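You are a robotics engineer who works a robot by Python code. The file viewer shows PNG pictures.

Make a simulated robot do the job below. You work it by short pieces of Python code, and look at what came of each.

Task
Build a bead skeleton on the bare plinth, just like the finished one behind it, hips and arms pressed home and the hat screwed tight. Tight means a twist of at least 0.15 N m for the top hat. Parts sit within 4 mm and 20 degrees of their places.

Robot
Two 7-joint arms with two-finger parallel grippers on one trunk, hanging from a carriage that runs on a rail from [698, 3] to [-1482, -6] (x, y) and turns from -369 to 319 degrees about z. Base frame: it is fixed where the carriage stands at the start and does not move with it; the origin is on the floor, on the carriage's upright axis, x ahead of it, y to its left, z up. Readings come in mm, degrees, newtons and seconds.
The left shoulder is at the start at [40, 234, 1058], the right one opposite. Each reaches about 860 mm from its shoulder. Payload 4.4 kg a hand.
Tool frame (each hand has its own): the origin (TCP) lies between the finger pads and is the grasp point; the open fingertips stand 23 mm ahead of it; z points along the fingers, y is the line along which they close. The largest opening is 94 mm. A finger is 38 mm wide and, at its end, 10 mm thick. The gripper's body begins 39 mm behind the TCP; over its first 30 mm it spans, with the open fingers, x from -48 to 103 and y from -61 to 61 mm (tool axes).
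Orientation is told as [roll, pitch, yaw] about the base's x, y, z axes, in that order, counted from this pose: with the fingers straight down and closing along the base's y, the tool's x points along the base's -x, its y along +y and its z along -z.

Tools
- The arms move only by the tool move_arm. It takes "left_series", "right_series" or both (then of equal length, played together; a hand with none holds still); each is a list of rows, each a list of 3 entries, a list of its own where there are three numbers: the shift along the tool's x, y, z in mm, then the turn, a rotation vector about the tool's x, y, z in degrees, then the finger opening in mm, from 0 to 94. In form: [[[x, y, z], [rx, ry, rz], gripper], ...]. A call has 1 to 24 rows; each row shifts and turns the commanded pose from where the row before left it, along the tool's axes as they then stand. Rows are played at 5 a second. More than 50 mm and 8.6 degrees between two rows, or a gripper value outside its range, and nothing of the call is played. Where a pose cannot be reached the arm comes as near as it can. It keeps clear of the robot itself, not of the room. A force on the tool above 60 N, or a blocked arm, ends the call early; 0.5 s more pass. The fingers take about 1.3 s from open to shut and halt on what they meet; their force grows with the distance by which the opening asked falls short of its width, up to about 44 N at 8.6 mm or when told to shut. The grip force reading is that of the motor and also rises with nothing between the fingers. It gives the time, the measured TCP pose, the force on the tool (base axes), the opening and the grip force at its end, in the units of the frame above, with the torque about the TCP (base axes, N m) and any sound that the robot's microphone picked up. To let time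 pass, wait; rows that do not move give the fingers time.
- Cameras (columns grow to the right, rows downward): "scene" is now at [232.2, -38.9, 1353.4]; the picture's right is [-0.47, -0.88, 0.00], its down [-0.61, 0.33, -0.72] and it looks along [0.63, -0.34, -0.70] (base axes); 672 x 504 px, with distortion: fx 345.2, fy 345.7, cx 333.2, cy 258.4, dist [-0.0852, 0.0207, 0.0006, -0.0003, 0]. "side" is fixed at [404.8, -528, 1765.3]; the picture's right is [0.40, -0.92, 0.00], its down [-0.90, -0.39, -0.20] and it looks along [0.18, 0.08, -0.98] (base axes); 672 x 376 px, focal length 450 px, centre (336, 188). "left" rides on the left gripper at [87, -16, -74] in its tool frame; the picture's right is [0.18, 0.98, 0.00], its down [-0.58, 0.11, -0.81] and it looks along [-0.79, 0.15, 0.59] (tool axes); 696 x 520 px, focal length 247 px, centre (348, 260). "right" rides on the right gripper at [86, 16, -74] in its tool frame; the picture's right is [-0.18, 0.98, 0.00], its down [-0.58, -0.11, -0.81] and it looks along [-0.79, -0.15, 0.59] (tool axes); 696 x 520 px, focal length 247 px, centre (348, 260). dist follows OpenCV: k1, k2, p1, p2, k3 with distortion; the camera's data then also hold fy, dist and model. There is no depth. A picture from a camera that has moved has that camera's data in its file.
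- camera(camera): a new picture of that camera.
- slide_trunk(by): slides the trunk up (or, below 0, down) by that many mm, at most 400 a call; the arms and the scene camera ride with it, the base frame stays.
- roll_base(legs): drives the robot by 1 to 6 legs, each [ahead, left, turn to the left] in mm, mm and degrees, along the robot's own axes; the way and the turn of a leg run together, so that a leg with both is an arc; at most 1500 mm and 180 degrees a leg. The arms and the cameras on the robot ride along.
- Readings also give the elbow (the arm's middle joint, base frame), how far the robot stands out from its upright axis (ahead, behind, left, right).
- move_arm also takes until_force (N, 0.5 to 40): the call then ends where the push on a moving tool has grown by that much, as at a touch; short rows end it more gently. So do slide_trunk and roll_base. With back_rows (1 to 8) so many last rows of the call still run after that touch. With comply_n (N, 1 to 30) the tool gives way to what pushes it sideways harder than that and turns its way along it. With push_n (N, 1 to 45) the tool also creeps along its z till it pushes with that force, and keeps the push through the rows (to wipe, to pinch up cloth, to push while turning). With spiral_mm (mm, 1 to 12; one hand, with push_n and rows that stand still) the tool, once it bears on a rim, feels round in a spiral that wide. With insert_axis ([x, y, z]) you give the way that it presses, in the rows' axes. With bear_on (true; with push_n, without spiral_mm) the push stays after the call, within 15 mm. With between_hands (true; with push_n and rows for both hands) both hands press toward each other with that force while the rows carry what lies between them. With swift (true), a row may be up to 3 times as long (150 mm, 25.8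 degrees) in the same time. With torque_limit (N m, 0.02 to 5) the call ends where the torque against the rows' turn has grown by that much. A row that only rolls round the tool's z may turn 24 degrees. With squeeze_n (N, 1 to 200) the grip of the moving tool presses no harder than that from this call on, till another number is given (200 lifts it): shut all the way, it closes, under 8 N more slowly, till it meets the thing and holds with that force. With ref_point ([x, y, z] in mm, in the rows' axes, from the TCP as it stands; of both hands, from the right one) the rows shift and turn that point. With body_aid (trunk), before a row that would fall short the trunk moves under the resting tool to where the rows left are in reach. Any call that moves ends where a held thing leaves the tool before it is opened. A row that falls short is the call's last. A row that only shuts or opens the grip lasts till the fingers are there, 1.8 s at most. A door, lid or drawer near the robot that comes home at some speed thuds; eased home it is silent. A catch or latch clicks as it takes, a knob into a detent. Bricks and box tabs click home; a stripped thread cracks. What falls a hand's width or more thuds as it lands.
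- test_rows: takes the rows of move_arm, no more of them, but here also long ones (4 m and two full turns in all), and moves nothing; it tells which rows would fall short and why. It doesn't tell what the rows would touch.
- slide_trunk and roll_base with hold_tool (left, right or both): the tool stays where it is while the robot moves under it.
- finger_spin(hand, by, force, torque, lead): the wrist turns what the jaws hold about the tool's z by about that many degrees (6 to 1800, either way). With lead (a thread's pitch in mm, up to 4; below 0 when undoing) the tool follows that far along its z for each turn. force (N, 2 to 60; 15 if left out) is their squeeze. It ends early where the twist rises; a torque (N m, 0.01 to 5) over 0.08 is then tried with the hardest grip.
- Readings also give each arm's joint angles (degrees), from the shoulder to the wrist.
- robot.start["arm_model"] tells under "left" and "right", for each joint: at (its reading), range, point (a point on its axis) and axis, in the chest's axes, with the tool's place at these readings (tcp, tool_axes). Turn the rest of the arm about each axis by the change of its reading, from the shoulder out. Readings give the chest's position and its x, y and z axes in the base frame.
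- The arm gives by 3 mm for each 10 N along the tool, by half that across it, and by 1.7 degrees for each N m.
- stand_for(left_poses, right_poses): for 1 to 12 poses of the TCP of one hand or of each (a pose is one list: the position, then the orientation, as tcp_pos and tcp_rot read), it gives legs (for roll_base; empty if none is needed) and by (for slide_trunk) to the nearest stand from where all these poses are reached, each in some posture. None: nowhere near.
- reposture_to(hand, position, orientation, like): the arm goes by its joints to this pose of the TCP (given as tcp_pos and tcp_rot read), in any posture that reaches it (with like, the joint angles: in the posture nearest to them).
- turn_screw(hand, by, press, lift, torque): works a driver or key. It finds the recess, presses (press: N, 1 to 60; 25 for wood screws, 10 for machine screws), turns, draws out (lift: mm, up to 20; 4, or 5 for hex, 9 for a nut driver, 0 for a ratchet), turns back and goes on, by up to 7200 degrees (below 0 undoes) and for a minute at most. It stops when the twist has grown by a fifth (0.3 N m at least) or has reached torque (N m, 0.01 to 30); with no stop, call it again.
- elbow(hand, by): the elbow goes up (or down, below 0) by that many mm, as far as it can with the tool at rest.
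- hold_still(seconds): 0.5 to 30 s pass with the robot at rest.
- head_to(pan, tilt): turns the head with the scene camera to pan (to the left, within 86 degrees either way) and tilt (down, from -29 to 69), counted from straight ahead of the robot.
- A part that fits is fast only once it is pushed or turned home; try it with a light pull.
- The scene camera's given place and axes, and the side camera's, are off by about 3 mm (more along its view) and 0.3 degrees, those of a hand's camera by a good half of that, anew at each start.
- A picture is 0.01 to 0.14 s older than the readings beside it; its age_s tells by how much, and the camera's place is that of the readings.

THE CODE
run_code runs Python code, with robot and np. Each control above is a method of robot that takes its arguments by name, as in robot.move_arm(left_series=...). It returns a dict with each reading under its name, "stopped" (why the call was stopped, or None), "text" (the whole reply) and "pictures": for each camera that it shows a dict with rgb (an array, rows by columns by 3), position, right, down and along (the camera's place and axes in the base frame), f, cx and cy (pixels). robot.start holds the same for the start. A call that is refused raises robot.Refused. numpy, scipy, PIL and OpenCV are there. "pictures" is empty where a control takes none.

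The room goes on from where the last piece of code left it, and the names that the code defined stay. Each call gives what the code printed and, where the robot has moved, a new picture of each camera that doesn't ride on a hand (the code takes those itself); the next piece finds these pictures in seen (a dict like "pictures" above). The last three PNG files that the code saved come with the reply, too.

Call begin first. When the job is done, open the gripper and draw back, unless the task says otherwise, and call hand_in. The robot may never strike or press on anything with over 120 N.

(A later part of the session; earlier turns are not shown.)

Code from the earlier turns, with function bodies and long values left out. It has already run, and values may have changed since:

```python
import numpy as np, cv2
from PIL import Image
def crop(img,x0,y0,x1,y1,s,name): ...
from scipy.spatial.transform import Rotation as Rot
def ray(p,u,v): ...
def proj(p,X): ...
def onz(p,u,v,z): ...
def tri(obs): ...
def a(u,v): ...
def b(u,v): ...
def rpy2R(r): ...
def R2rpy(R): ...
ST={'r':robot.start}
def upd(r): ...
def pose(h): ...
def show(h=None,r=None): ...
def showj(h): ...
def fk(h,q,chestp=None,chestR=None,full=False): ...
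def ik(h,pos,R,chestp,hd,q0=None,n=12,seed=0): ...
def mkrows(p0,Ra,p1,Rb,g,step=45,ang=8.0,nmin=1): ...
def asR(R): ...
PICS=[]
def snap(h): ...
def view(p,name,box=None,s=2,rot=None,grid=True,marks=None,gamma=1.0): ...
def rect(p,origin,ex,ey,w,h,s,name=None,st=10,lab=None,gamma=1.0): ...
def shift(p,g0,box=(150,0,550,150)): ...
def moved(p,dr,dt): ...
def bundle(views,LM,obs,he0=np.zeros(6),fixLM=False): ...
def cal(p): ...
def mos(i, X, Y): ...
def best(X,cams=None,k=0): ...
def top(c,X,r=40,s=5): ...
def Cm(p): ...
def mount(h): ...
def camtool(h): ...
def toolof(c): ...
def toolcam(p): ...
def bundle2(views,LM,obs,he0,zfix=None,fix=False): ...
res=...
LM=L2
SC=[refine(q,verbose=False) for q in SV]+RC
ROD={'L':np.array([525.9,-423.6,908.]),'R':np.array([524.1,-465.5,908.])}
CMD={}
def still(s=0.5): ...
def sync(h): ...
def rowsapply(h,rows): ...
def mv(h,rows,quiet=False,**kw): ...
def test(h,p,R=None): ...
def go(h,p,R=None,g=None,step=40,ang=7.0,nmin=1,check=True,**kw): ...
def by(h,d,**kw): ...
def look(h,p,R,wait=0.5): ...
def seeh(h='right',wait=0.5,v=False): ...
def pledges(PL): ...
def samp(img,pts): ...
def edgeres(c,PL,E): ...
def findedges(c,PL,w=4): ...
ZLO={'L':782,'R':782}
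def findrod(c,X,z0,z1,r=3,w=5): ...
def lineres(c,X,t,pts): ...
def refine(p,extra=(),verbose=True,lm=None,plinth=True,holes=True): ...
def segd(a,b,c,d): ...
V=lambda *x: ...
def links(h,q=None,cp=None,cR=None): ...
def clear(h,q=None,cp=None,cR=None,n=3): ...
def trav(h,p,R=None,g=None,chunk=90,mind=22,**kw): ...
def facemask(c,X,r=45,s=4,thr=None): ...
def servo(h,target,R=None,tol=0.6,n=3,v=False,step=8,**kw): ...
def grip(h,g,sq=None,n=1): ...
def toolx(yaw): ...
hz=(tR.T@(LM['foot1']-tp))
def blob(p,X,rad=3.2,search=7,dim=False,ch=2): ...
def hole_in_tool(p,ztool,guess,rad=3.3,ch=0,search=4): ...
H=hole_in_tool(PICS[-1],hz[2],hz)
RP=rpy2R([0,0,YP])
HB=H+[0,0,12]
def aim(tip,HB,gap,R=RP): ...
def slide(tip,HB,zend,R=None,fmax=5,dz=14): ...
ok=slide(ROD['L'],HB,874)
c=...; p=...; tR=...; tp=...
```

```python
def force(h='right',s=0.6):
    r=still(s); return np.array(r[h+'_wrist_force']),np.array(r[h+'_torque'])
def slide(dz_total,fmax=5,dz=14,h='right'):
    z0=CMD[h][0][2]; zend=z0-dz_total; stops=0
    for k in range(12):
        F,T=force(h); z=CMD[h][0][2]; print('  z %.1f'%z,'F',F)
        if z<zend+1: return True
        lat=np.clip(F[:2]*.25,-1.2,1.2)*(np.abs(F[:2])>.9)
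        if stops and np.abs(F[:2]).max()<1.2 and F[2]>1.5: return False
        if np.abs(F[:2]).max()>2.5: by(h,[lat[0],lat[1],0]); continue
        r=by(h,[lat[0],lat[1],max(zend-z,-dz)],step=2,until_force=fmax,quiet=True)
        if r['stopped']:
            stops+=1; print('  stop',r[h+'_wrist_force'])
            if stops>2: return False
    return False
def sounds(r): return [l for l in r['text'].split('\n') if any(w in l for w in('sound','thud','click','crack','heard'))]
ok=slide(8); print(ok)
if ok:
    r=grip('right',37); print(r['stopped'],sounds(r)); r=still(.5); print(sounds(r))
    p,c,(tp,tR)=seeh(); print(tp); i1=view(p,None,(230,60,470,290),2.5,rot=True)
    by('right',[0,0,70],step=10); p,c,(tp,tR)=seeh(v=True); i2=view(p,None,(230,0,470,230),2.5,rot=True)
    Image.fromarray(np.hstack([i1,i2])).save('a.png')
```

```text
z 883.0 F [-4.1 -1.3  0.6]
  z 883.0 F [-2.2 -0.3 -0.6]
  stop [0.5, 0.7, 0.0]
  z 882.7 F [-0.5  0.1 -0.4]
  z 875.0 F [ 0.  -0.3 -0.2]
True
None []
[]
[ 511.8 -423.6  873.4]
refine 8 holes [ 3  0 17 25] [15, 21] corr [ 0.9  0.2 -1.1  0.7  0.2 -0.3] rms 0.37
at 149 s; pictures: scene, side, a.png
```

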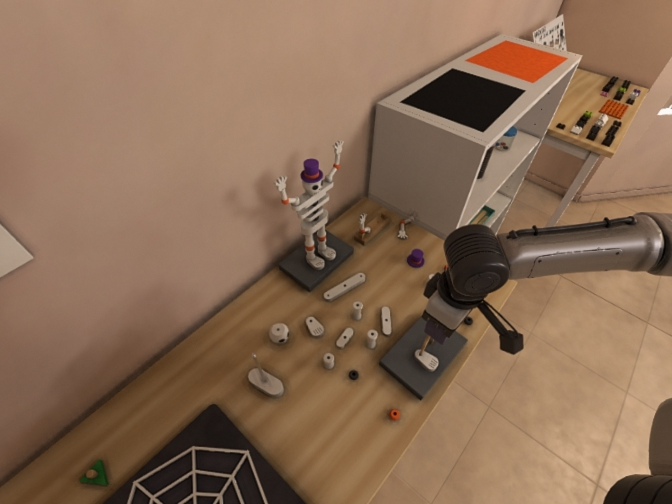

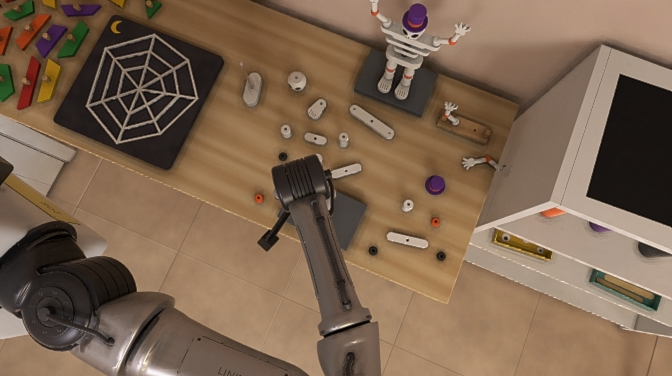

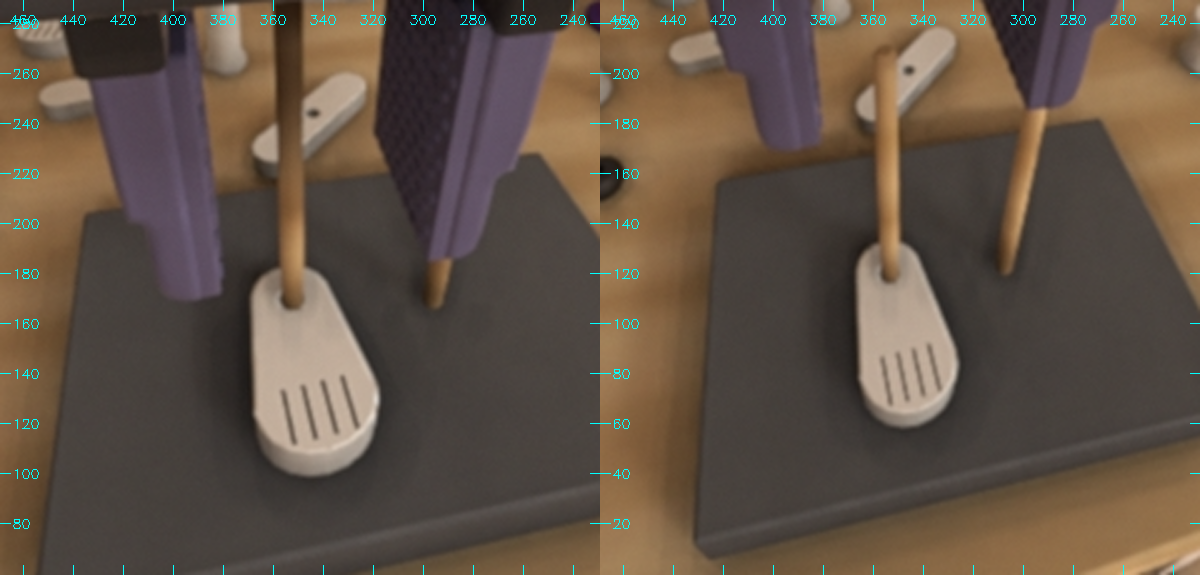

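```python
ZLO['L']=795
def pick(name,yaw,ztcp,opening,xoff=0.,sq=25,X=None,zh=None,ch=0,lift=60):
    """top grasp; X = centre of the hole on the part's top face"""
    X=LM[name] if X is None else X; g0=X+toolx(yaw)*xoff; R=rpy2R([0,0,yaw])
    servo('right',[g0[0],g0[1],X[2]+23+8],R,n=1)
    p,c,(tp,tR)=servo('right',[g0[0],g0[1],ztcp],R,n=2,tol=.8,until_force=6,step=4)
    hz=tR.T@(X-tp); p0=p
    if abs(hz[1])>3 or abs(tp[2]-ztcp)>2.5: raise RuntimeError(f'off {hz}')
    grip('right',0,sq=sq); still(.5); show('right'); p1=snap('right')
    if name in LM: del LM[name]
    by('right',[0,0,12],step=4); by('right',[0,0,lift-12]); still(); p=snap('right')
    Hs=[hole_in_tool(q,hz[2],hz,ch=ch) for q in (p0,p1,p)]; print('expected',hz,'seen',Hs,'gap',ST['r']['right_finger_gap'])
    ims=[view(q,None,(280,130,420,290),2.5,rot=True,grid=False,marks=[proj(toolcam(q),h if h is not None else hz)]) for q,h in zip((p0,p1,p),Hs)]
    Image.fromarray(np.hstack(ims)).save('a.png')
    return Hs[-1] if Hs[-1] is not None else hz
trav('right',[560,-400,965],[0,0,-5],g=52); g0=LM['foot2']+toolx(-15)*15; trav('right',[g0[0],g0[1],920],[0,0,-15]); trav('right',[g0[0],g0[1],835],[0,0,-15]); showj('right')
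p,c,(tp,tR)=seeh(v=True); m=facemask(c,LM['foot2']); yaw=np.degrees(np.arctan2(-m[0][1],-m[0][0])); print(m,yaw)
assert abs(yaw+15)<4
H=pick('foot2',yaw,786,52,xoff=15)
```

```text
right q [87.1, 40.6, -114.4, 91.7, 86.7, -64.1, 57.1] elbow [506.8, -507.5, 1141.9] chest [251.3, 0.2, 1168.0] base [249.9, -0.5, -10.1]
refine 6 holes 0 [0, 0] corr [0.4 0.6 1.  0.9 0.2 0.1] rms 0.85
(array([-16.4,   4.3]), np.float64(166.45478119550532), array([25.1, 48. ])) -14.810968656796868
servo 1 at [ 746.2 -333.4  801.7] err [-1.6 -2.9  1.3] rot [ -0.2   0.1 -14.9] nref 4.0
servo 2 at [ 745.4 -336.9  785.8] err [-0.8  0.6  0.2] rot [  0.2  -0.2 -14.9] nref 4.0
right t 162.4 pos [745.2, -336.3, 786.1] rot [0.2, -0.2, -15.1] F [0.1, 0.4, -0.4] T [-0.02, 0.05, -0.01] gap 28.9 gf 25.8 stop None
expected [-14.    0.3  13.8] seen [array([-13.9,   0.7,  13.8]), array([-14.1,   0.1,  13.8]), array([-14.3,   0.2,  13.8])] gap 28.9
at 165 s; pictures: scene, side, a.png
```

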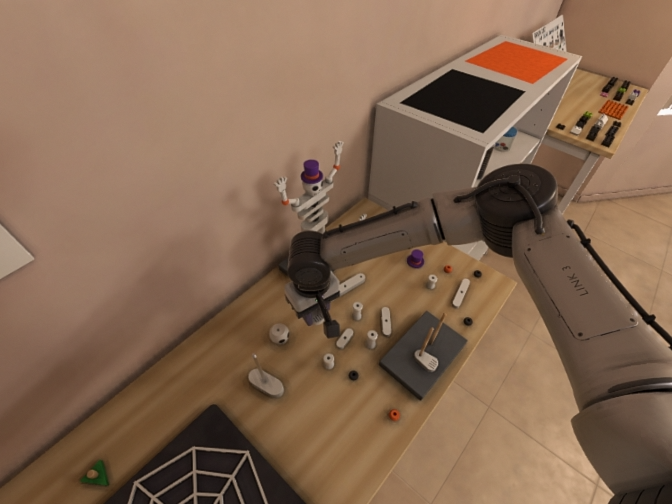

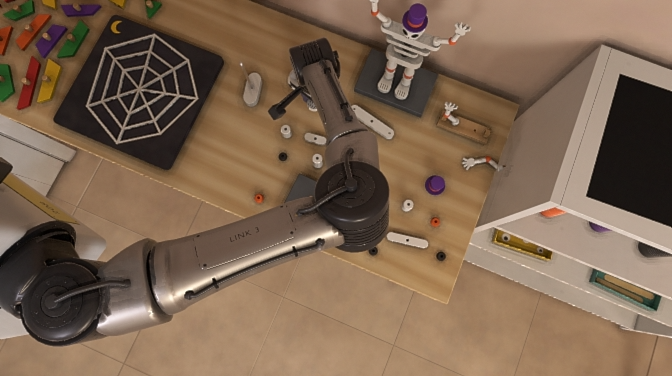

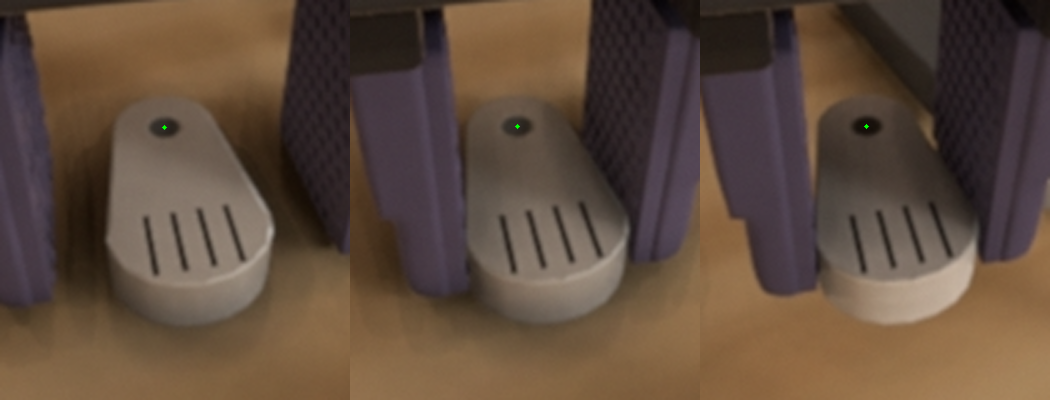

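```python
def thread(tip,H,hgt,R=None,opento=37,zend=None,first=12,release=True):
    """H: top of the hole in the tool frame, hgt: the part's height"""
    R=RP if R is None else R; HB=H+[0,0,hgt]
    trav('right',aim(tip,HB,22,R),R)
    servo('right',aim(tip,HB,10,R),R,n=1,step=4)
    p,c,(tp,tR)=servo('right',aim(tip,HB,3,R),R,n=4,tol=.5,step=2,until_force=3)
    e=tp+tR@HB-tip
    if np.abs(e[:2]).max()>1.1 or c['nref']<3: print('not aligned',e); return False
    r=by('right',[0,0,-(e[2]+first)],step=1.0,until_force=3.5,quiet=True)
    p,c,(tp,tR)=seeh(); e=tp+tR@HB-tip; print('entered',e,r['stopped'] and 'STOP',r['right_wrist_force'])
    if e[2]>-3.5:
        view(p,'a.png',(270,100,430,290),4,rot=True,marks=[proj(c,tip)]); return False
    zend=tip[2]-34 if zend is None else zend
    if not slide(tp[2]-zend): return False
    p,c,(tp,tR)=seeh(); i0=view(p,None,(250,60,450,290),2,rot=True,grid=False)
    if not release: Image.fromarray(i0).save('a.png'); return True
    r=grip('right',opento); r2=still(.5); print('released at',tp,sounds(r),sounds(r2))
    p=snap('right'); i1=view(p,None,(250,60,450,290),2,rot=True,grid=False)
    r=by('right',[0,0,tip[2]+36-tp[2]],step=10,until_force=6); p,c,(tp,tR)=seeh(); i2=view(p,None,(250,20,450,250),2,rot=True,grid=False)
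    Image.fromarray(np.hstack([i0,i1,i2])).save('a.png'); return True
trav('right',[700,-350,965],[0,0,-10])
print(thread(ROD['R'],H,12)); ZLO['R']=795
```

```text
servo 1 at [ 507.8 -466.6  939.7] err [1.9 1.2 4.1] rot [ 0.1  0.1 -2.8] nref 15.4
servo 4 at [ 509.4 -466.4  937.8] err [ 0.3  1.  -1. ] rot [ 0.1  0.1 -2.8] nref 15.3
entered [ -0.2  -0.3 -12.7] None [0.4, -0.1, -0.7]
  z 922.3 F [ 0.3 -0.4  0.1]
  z 908.3 F [ 3.1 -0.2  2.2]
  z 908.3 F [ 1.2 -1.6  0.1]
  z 894.3 F [2.1 1.3 1.6]
  z 880.3 F [-0.7 -0.1 -0.2]
  z 875.2 F [-0.6  0.4 -0.1]
released at [ 510.  -465.6  875.4] [] []
True
at 196 s; pictures: scene, side, a.png
```

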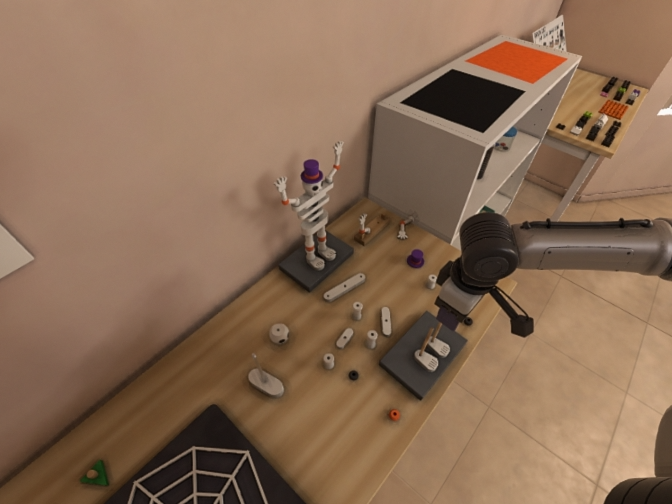

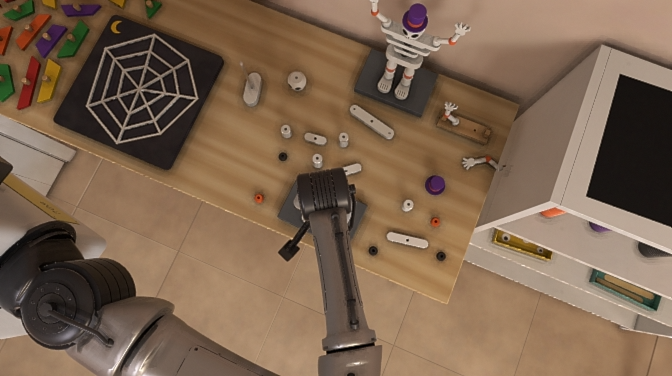

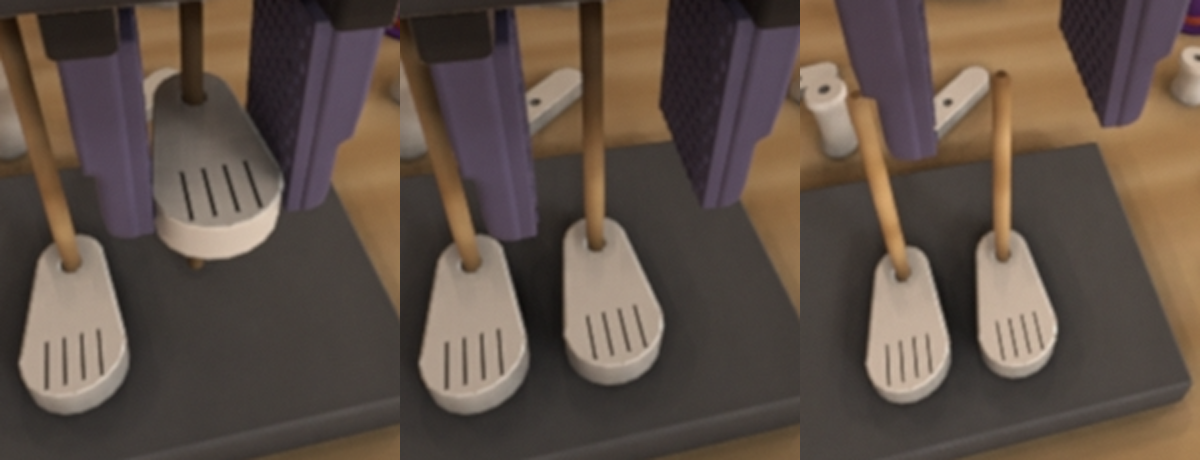

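```python
def servo(h,target,R=None,tol=0.6,n=3,v=False,step=8,**kw):
    target=np.array(target,float)
    for i in range(n+1):
        p,c,(tp,tR)=seeh(h,v=v); e=target-tp
        if (np.abs(e[:2]).max()<tol and abs(e[2])<2*tol) or i==n: break
        Rn=None
        if R is not None:
            dR=asR(R)@tR.T
            if np.degrees(Rot.from_matrix(dR).magnitude())>0.45: Rn=dR@CMD[h][1]
        r=go(h,CMD[h][0]+e*(1 if np.abs(e).max()>2.5 else .8),Rn,step=step,**kw)
        if r['stopped']: break
    print('servo',i,'at',tp,'err',e,'rot',R2rpy(tR),'nref %.1f'%c['nref'])
    return p,c,(tp,tR)
def over(X,yaw,xoff=0,g=40,zs=965,z=None):
    """up to the travel height, across, and down to a hover"""
    g0=X+toolx(yaw)*xoff; p0=CMD['right'][0]
    if p0[2]<zs-2: trav('right',[p0[0],p0[1],zs])
    trav('right',[g0[0],g0[1],zs],[0,0,yaw],g=g); trav('right',[g0[0],g0[1],X[2]+23+20 if z is None else z],[0,0,yaw])
def lift(zs=965):
    p0=CMD['right'][0]; trav('right',[p0[0],p0[1],zs])
over(LM['shin1'],0,-3); showj('right')
H=pick('shin1',0,786,40,xoff=-3)
```

```text
right q [85.4, 46.3, -110.8, 111.0, 77.9, -68.8, 57.4] elbow [477.0, -532.9, 1125.4] chest [250.1, 0.9, 1158.3] base [249.9, -0.5, -10.1]
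servo 1 at [ 665.4 -293.2  824.5] err [ 0.7 -1.1  0.8] rot [ 0.2  0.  -0.1] nref 7.0
servo 1 at [ 666.5 -294.2  785.7] err [-0.3 -0.1  0.3] rot [ 0.3 -0.1  0.1] nref 4.0
right t 208.4 pos [665.4, -293.9, 785.7] rot [0.2, 0.1, -0.2] F [-0.6, -0.8, 0.2] T [-0.02, -0.02, -0.02] gap 18.8 gf 25.5 stop None
expected [ 3.3 -0.1 -8.6] seen [array([ 3.9, -1. , -8.6]), array([ 3. , -0.5, -8.6]), array([ 2.8, -0.3, -8.6])] gap 18.8
at 211 s; pictures: scene, side, a.png
```

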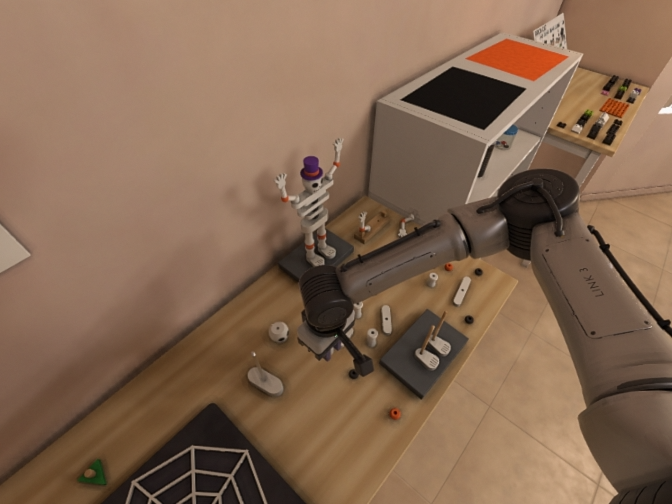

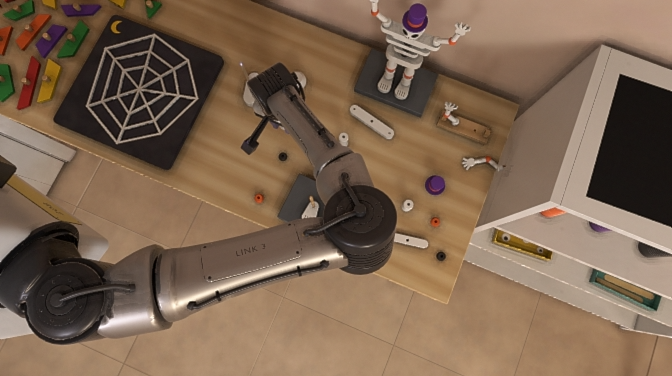

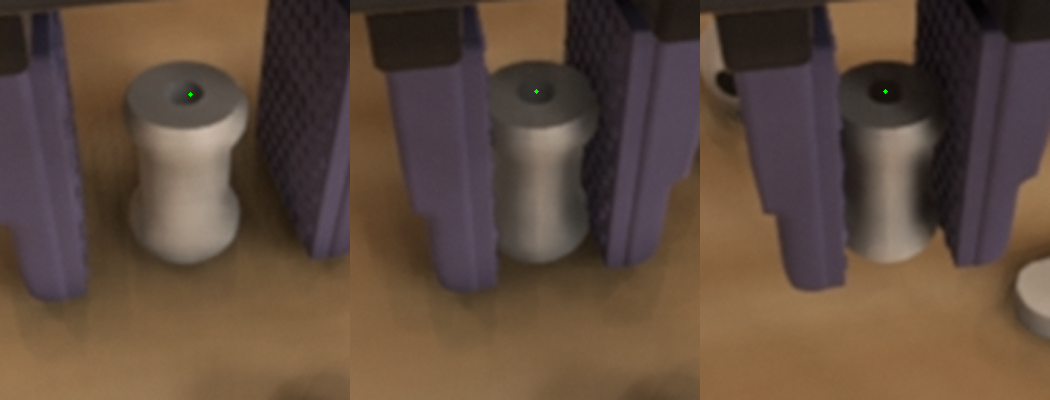

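```python
lift(); ok=thread(ROD['L'],V(3.0,-0.2,-8.6),34.2,opento=28); print(ok)
if ok:
    ZLO['L']=830; Image.open('a.png').save('b.png')
    over(LM['shin2'],-20,-3); showj('right')
    H=pick('shin2',-20,786,40,xoff=-3)
```

```text
servo 1 at [ 529.6 -426.3  945.3] err [-0.7  2.7 -1.7] rot [-0.   0.1 -2.6] nref 12.9
servo 4 at [ 527.7 -423.5  936.5] err [ 1.2 -0.1  0.1] rot [-0.1  0.  -2.6] nref 12.7
not aligned [-1.3  0.1  2.9]
False
at 222 s; pictures: scene, side
```

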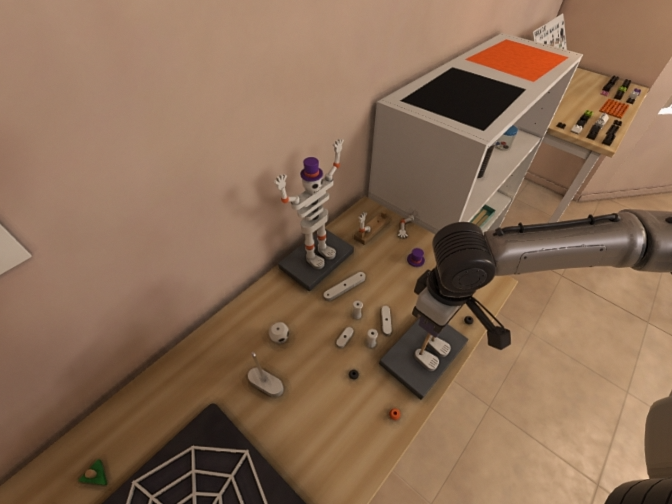

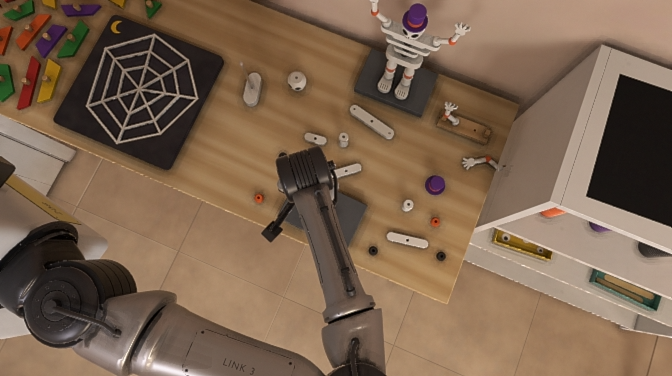

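```python
def servo(h,target,R=None,tol=0.6,n=3,v=False,step=8,log=False,**kw):
    target=np.array(target,float)
    for i in range(n+1):
        p,c,(tp,tR)=seeh(h,v=v); e=target-tp
        if log: print('   e',e,'vis-cmd',tp-CMD[h][0],'chest',ST['r']['chest position'][2])
        if (np.abs(e[:2]).max()<tol and abs(e[2])<2*tol) or i==n: break
        Rn=None
        if R is not None:
            dR=asR(R)@tR.T
            if np.degrees(Rot.from_matrix(dR).magnitude())>0.45: Rn=dR@CMD[h][1]
        r=go(h,CMD[h][0]+e*(.9 if np.abs(e).max()>3 else .6),Rn,step=step,nmin=2,**kw)
        if r['stopped']: break
    print('servo',i,'at',tp,'err',e,'rot',R2rpy(tR),'nref %.1f'%c['nref'])
    return p,c,(tp,tR)
def thread(tip,H,hgt,R=None,opento=37,zend=None,first=12,release=True,approach=True,log=False):
    R=RP if R is None else R; HB=H+[0,0,hgt]
    if approach:
        trav('right',aim(tip,HB,22,R),R)
        servo('right',aim(tip,HB,10,R),R,n=1,step=4)
    p,c,(tp,tR)=servo('right',aim(tip,HB,3,R),R,n=9,tol=.55,step=2,until_force=3,log=log)
    e=tp+tR@HB-tip
    if np.abs(e[:2]).max()>1.1 or c['nref']<3: print('not aligned',e); return False
    r=by('right',[0,0,-(e[2]+first)],step=1.0,until_force=3.5,quiet=True)
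    p,c,(tp,tR)=seeh(); e=tp+tR@HB-tip; print('entered',e,r['stopped'] and 'STOP',r['right_wrist_force'])
    if e[2]>-3.5:
        view(p,'a.png',(270,100,430,290),4,rot=True,marks=[proj(c,tip)]); return False
    zend=tip[2]-34 if zend is None else zend
    if not slide(tp[2]-zend): return False
    p,c,(tp,tR)=seeh(); i0=view(p,None,(250,60,450,290),2,rot=True,grid=False)
    if not release: Image.fromarray(i0).save('a.png'); return True
    r=grip('right',opento); r2=still(.5); print('released at',tp,sounds(r),sounds(r2))
    p=snap('right'); i1=view(p,None,(250,60,450,290),2,rot=True,grid=False)
    r=by('right',[0,0,tip[2]+36-tp[2]],step=10,until_force=6); p,c,(tp,tR)=seeh(); i2=view(p,None,(250,20,450,250),2,rot=True,grid=False)
    Image.fromarray(np.hstack([i0,i1,i2])).save('a.png'); return True
ok=thread(ROD['L'],V(3.0,-0.2,-8.6),34.2,opento=28,approach=False,log=True); print(ok)
if ok:
    ZLO['L']=830; Image.open('a.png').save('b.png')
    over(LM['shin2'],-20,-3); showj('right')
    H=pick('shin2',-20,786,40,xoff=-3)
```

```text
e [ 1.2 -0.1  0.1] vis-cmd [-1.6  1.4 -0.3] chest 1159.8
   e [-0.6  0.2 -1. ] vis-cmd [-0.5  1.1  0.7] chest 1159.8
   e [-0.4  0.2 -0.3] vis-cmd [-0.3  1.   0.6] chest 1159.8
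servo 2 at [ 529.4 -423.8  936.9] err [-0.4  0.2 -0.3] rot [-0.   0.1 -2.6] nref 12.8
entered [  0.4  -0.3 -12.2] None [-0.5, 0.0, -0.1]
  z 921.0 F [-0.4  0.8 -0.3]
  z 907.0 F [0.  0.4 0.3]
  z 893.0 F [ 0.1  0.4 -1.4]
  z 879.0 F [ 0.7 -0.5  0.6]
  z 873.6 F [ 1.8 -1.6  0.1]
released at [ 529.1 -422.8  873.4] [] []
True
right q [80.6, 73.3, -105.6, 86.8, 88.6, -65.4, 23.7] elbow [313.2, -602.2, 1133.4] chest [250.3, 1.2, 1164.3] base [249.9, -0.5, -10.1]
servo 1 at [ 612.6 -612.9  825.8] err [ 1.3 -1.5 -0.9] rot [  0.1   0.1 -19.8] nref 3.0
servo 2 at [ 614.3 -614.1  787.7] err [-0.5 -0.3 -1.7] rot [  0.    0.1 -19.8] nref 3.0
right t 256.5 pos [614.1, -613.7, 788.5] rot [0.0, 0.1, -20.1] F [0.3, 0.4, -0.3] T [-0.02, -0.03, -0.01] gap 18.6 gf 24.9 stop None
expected [ 3.3 -0.4 -6.2] seen [array([ 4.2, -1.2, -6.2]), None, None] gap 18.6
at 259 s; pictures: scene, side, b.png, a.png
```

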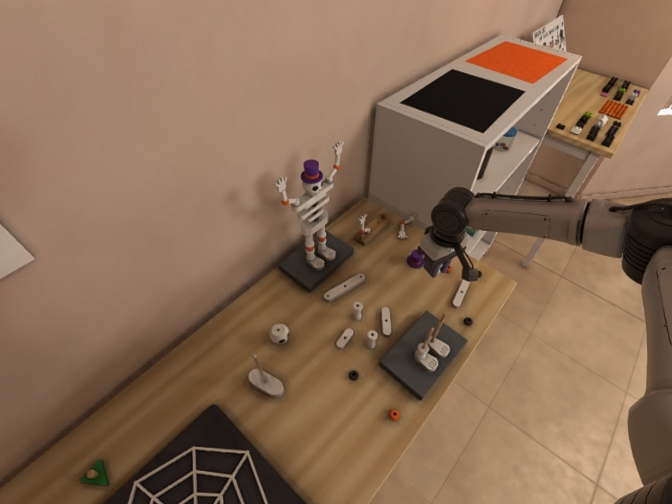

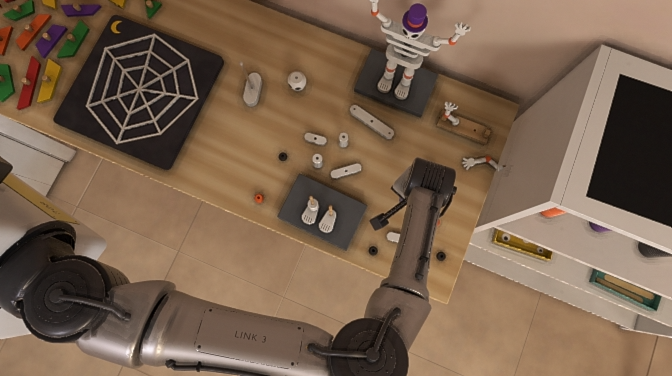

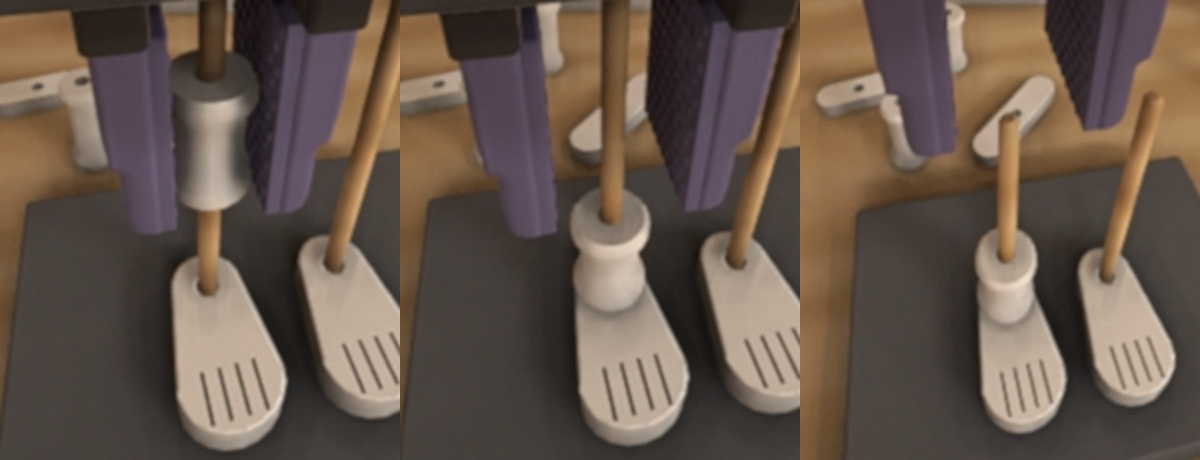

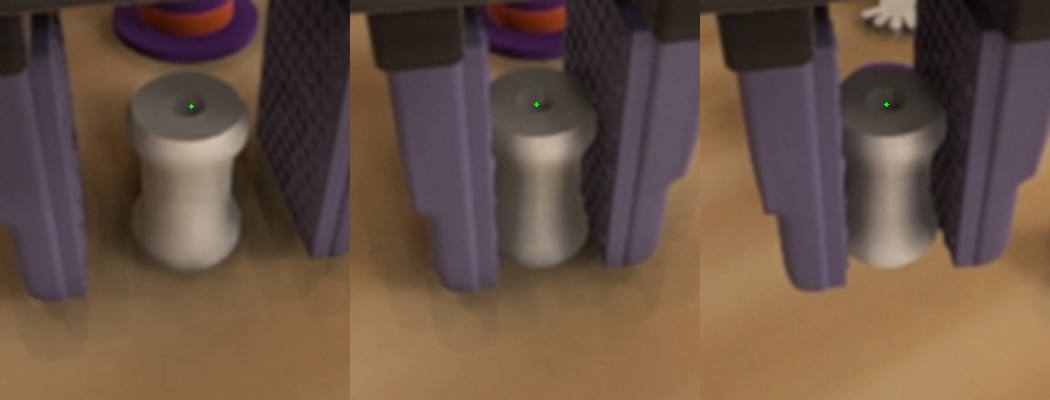

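```python
def circ(c,X,r,n=28,ex=(1,0,0),ey=(0,1,0)):
    t=np.linspace(0,2*np.pi,n,endpoint=False)[:,None]; return list(proj(c,np.array(X)+r*np.cos(t)*np.array(ex)+r*np.sin(t)*np.array(ey)))
lift(); trav('right',[535,-470,965],RP); still(); p=snap('right'); q=toolcam(p)
print(hole_in_tool(p,-6.2,[2.5,0]))
H=V(2.4,-0.2,-6.2)
i1=view(PICS[-3],None,(320,205,385,275),8,rot=True,marks=circ(q,H,10.3)+circ(q,H,3.4,10),gamma=.6)
i2=view(p,None,(320,205,385,275),8,rot=True,marks=circ(q,H,10.3)+circ(q,H,3.4,10),gamma=.6)
Image.fromarray(np.hstack([i1,i2])).save('a.png')
```

```text
[ 2.  -0.5 -6.2]
at 263 s; pictures: scene, side, a.png
```

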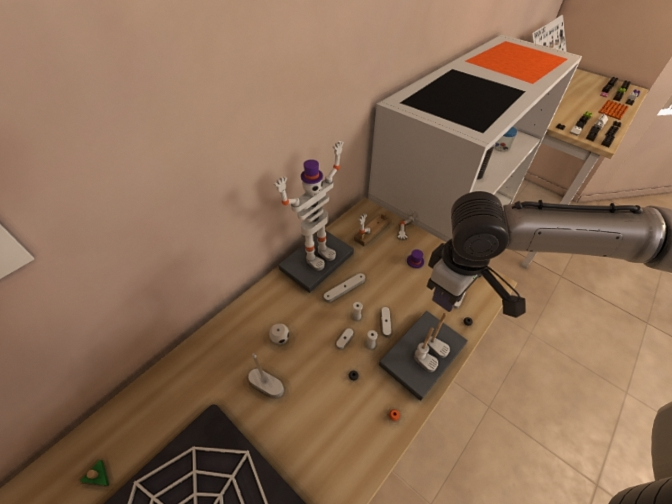

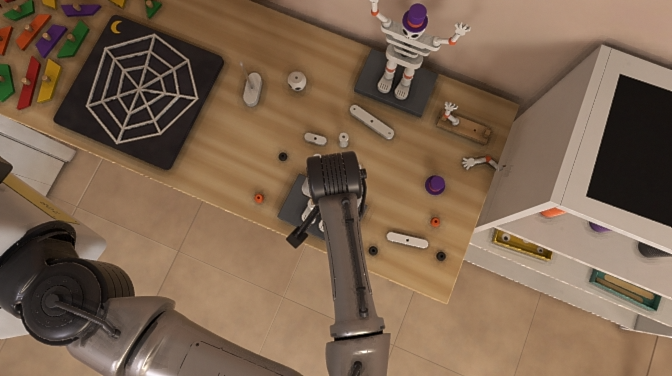

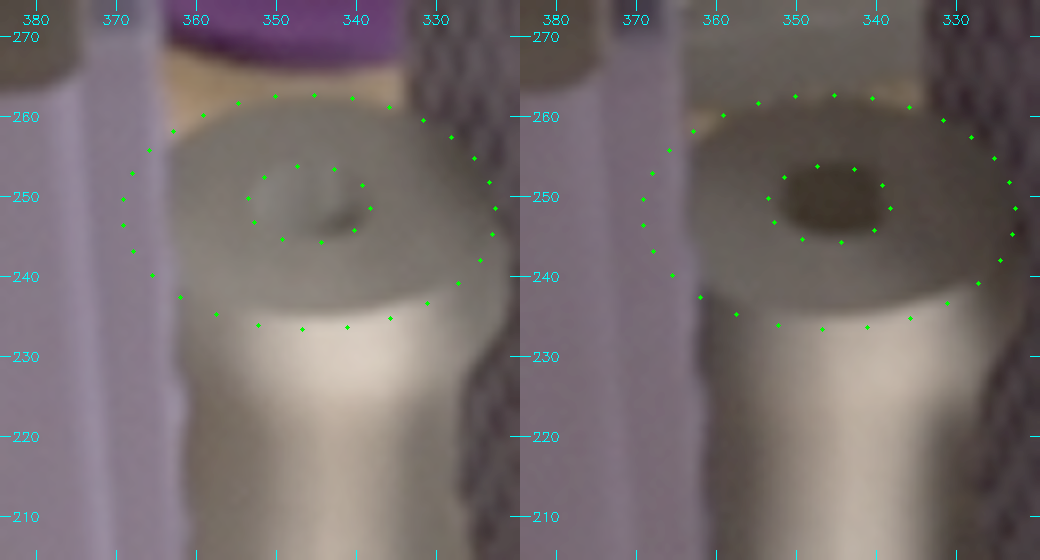

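```python
ok=thread(ROD['R'],V(2.1,-0.4,-6.2),34.2,opento=28); print(ok); ZLO['R']=830
BE={'orange1':V(498,-300,776),'orange2':onz(*b(982,885),776)+[0,-3,0],'black1':V(607.5,-309.5,772),'black2':onz(*b(732,1001),772)+[0,-2,0],'black3':onz(*b(1004,1024),772)+[0,-3,0]}
ims=[]
for n,X in BE.items():
    row=[]
    for k in range(2):
        c=best(X,k=k); im=top(c,X,20,7)[:280,:280].copy(); cv2.circle(im,(140,140),2,(0,255,0),-1); row.append((255*(im/255)**.6).astype(np.uint8))
    ims.append(np.vstack(row))
    for it in range(2):
        ob=[]
        for c in SC:
            uv=proj(c,X); d=X-c['position']
            if d@c['along']<30 or np.linalg.norm(d[:2])>1.0*abs(d[2]) or not(15<uv[0]<680 and 15<uv[1]<(150 if (uv[0]<275 or uv[0]>435) else 265)): continue
            o=blob(c,X,search=4,dim=True,ch=0)
            if o is not None and 4.5<o[1]<8: ob.append((c,*o[0]))
        if len(ob)>1: X,res=tri(ob)
    print(n,BE[n],X,res if len(ob)>1 else len(ob)); BE[n]=X
Image.fromarray(np.hstack(ims)).save('b.png')
```

```text
servo 1 at [ 526.7 -465.7  946.5] err [-0.6  0.1 -0.5] rot [ 0.1  0.2 -2.9] nref 13.2
servo 9 at [ 525.3 -465.3  939.8] err [ 0.8 -0.2 -0.8] rot [ 0.1  0.3 -2.9] nref 13.1
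entered [-0.7  0.3 -1. ] STOP [0.1, 0.1, 0.4]
False
orange1 [ 498. -300.  776.] [ 497.6 -299.9  775.4] [0.1, 0.1]
orange2 [ 606.2 -683.   776. ] [ 602.6 -684.3  775.2] [0.1, 0.1]
black1 [ 607.5 -309.5  772. ] [ 607.5 -309.3  772.8] [0.1, 0.1, 0.1, 0.2, 0.3, 0.3, 0.3, 0.6]
black2 [ 493.1 -579.4  772. ] [ 489.6 -580.8  772.8] [0.2, 0.2, 0.2]
black3 [ 540.3 -721.8  772. ] [ 540.3 -721.8  772. ] 0
at 279 s; pictures: scene, side, a.png, b.png
```

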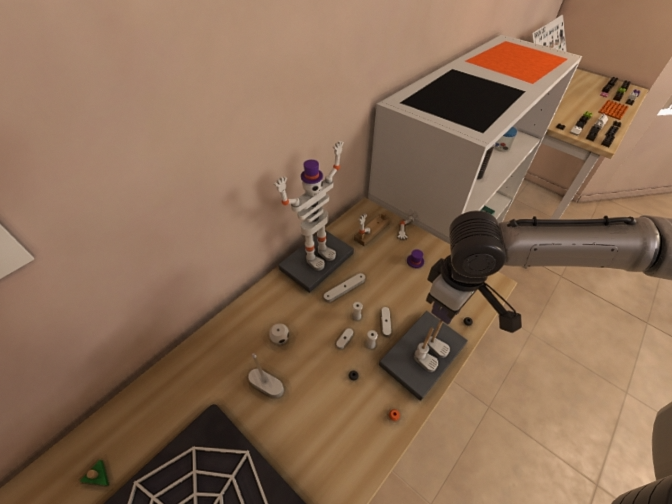

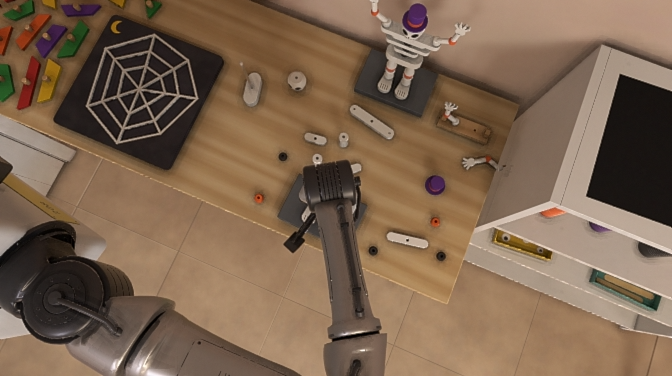

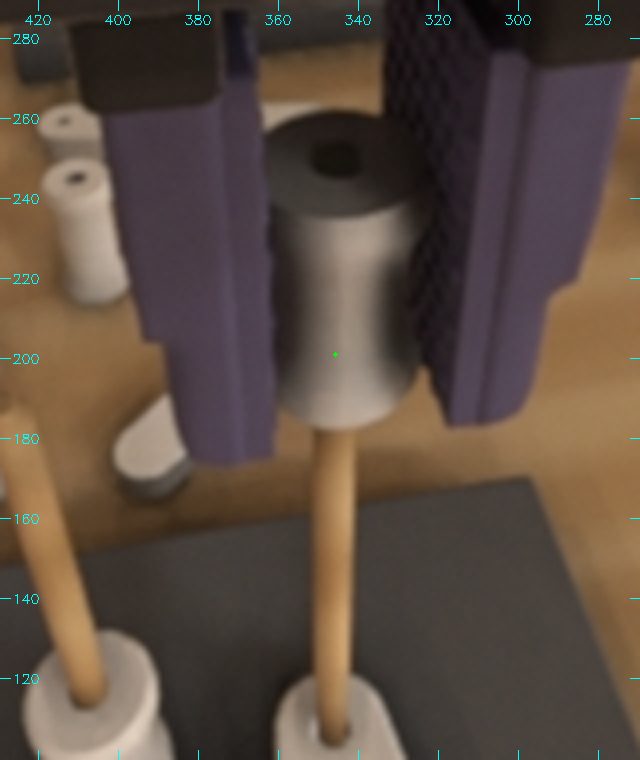

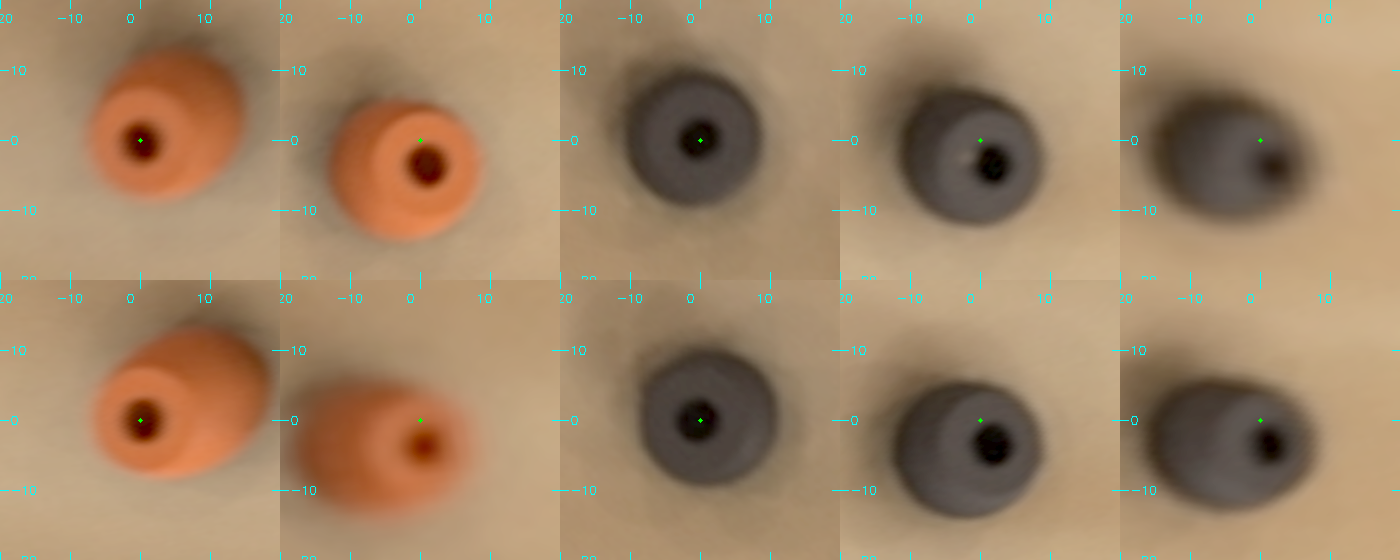

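```python
ZLO['R']=795
cands=[q for q in PICS if q['cam']=='right' and abs(q['tcp'][0][1]+614)<3 and q['tcp'][0][2]<792]
for q in cands:
    c=refine(q,verbose=False); tp,tR=toolof(c); print(q['id'],tp,c['nref'],tR.T@(V(611.1,-613.4,794)-tp),q['tcp'][0])
by('right',[0,0,4],step=2)
ok=thread(ROD['R'],V(3.2,-0.3,-7.2),34.2,opento=28,approach=False,log=True); print(ok)
if ok: ZLO['R']=830
```

```text
122 [ 613.2 -615.1  790.2] 3.0 [ 2.6  0.8 -3.8] [ 612.5 -614.6  790.4]
123 [ 614.3 -614.1  787.7] 3.0 [ 3.3 -0.4 -6.3] [ 614.3 -613.6  787.9]
124 [ 614.3 -614.2  786.6] 3.0 [ 3.2 -0.4 -7.4] [ 614.1 -613.7  788.5]
   e [ 1.4  0.1 -1.6] vis-cmd [-0.2 -1.2  1. ] chest 1167.7
   e [ 1.3  0.2 -0.5] vis-cmd [-0.9 -1.3  0.9] chest 1167.7
   e [ 0.7 -0.6 -0.5] vis-cmd [-1.1 -0.6  1.2] chest 1167.7
   e [-0.2  0.5  0. ] vis-cmd [-0.6 -1.3  1. ] chest 1167.7
servo 3 at [ 527.4 -466.2  938. ] err [-0.2  0.5  0. ] rot [ 0.1  0.3 -2.9] nref 13.0
entered [ 0.5  0.1 -2. ] STOP [-1.7, 0.3, 0.3]
False
at 287 s; pictures: scene, side, a.png
```

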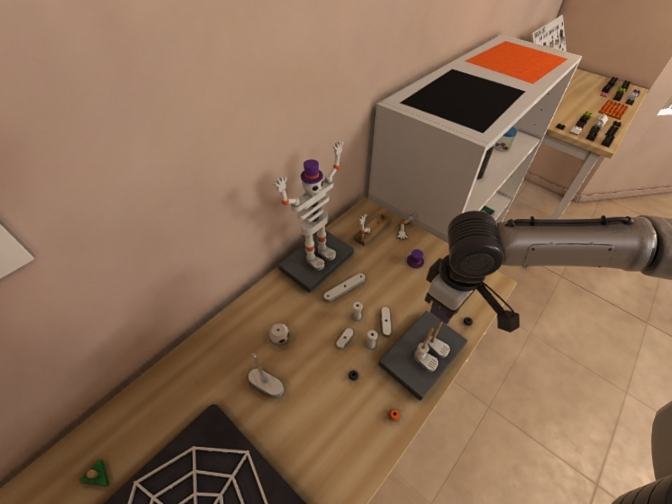

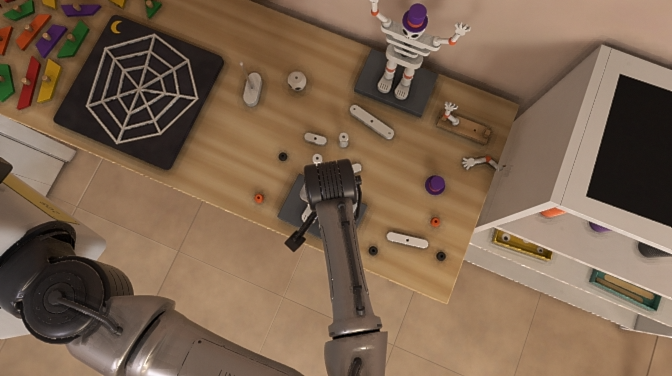

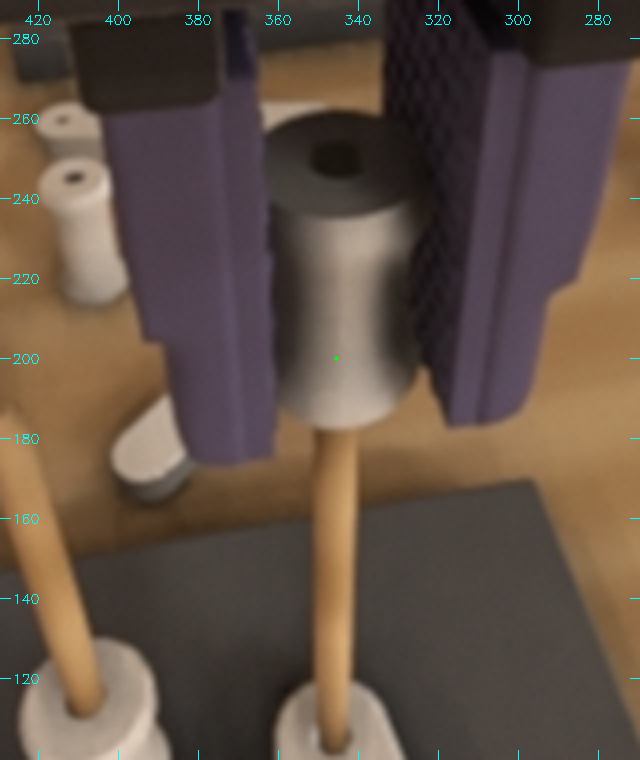

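```python
def feel_in(tip,HB,depth=10,tries=7,fmax=4):
    for k in range(tries):
        F,T=force(); p,c,(tp,tR)=seeh(wait=0); e=tp+tR@HB-tip; print('  feel',e,'F',F)
        if e[2]<-depth+2: return True,tp
        if F[2]>9: by('right',[0,0,3]); return False,tp
        n=np.hypot(*F[:2]); lat=F[:2]/n*.6 if n>.9 else np.zeros(2)
        if n>.9: by('right',[lat[0],lat[1],0],nmin=2)
        r=by('right',[0,0,-(e[2]+depth)],step=.8,until_force=fmax,quiet=True)
    return False,tp
def finish(tip,opento,zend=None,release=True):
    p,c,(tp,tR)=seeh(); zend=tip[2]-34 if zend is None else zend
    if not slide(tp[2]-zend): return False
    p,c,(tp,tR)=seeh(); i0=view(p,None,(250,60,450,290),2,rot=True,grid=False)
    if not release: Image.fromarray(i0).save('b.png'); return True
    r=grip('right',opento); r2=still(.5); print('released at',tp,sounds(r),sounds(r2))
    p=snap('right'); i1=view(p,None,(250,60,450,290),2,rot=True,grid=False)
    r=by('right',[0,0,tip[2]+36-tp[2]],step=10,until_force=6); p,c,(tp,tR)=seeh(); i2=view(p,None,(250,20,450,250),2,rot=True,grid=False)
    Image.fromarray(np.hstack([i0,i1,i2])).save('b.png'); return True
def thread(tip,H,hgt,R=None,opento=37,zend=None,first=10,release=True,approach=True,log=False):
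    R=RP if R is None else R; HB=H+[0,0,hgt]
    if approach:
        trav('right',aim(tip,HB,22,R),R)
        servo('right',aim(tip,HB,10,R),R,n=1,step=4)
    p,c,(tp,tR)=servo('right',aim(tip,HB,3,R),R,n=9,tol=.55,step=2,until_force=3,log=log)
    e=tp+tR@HB-tip
    if np.abs(e[:2]).max()>1.1 or c['nref']<3: print('not aligned',e); return False
    r=by('right',[0,0,-(e[2]+first)],step=.8,until_force=3.5,quiet=True)
    ok,tp=feel_in(tip,HB,first,tries=4)
    if not ok:
        p,c,_=seeh(); view(p,'b.png',(270,100,430,290),4,rot=True,marks=[proj(c,tip)]); return False
    return finish(tip,opento,zend,release)
ok,tp=feel_in(ROD['R'],V(2.8,-.3,27)); print(ok)
if ok: print(finish(ROD['R'],28)); ZLO['R']=830
```

```text
feel [ 1.1  0.1 -1.8] F [-0.2  0.4 -0.2]
  feel [ 0.7 -0.4 -4.7] F [-1.8  4.3  1.8]
  feel [  0.6  -0.2 -10.7] F [-0.2 -0.4 -0.4]
True
  z 926.4 F [-0.9 -0.3 -0.2]
  z 912.4 F [-0.1  1.  -0.3]
  z 898.4 F [-1.1 -0.2 -0.3]
  z 884.4 F [0.6 0.5 0.1]
  z 876.1 F [-0.2  0.1 -0.7]
released at [ 527.9 -465.8  872.9] [] []
True
at 309 s; pictures: scene, side, b.png
```

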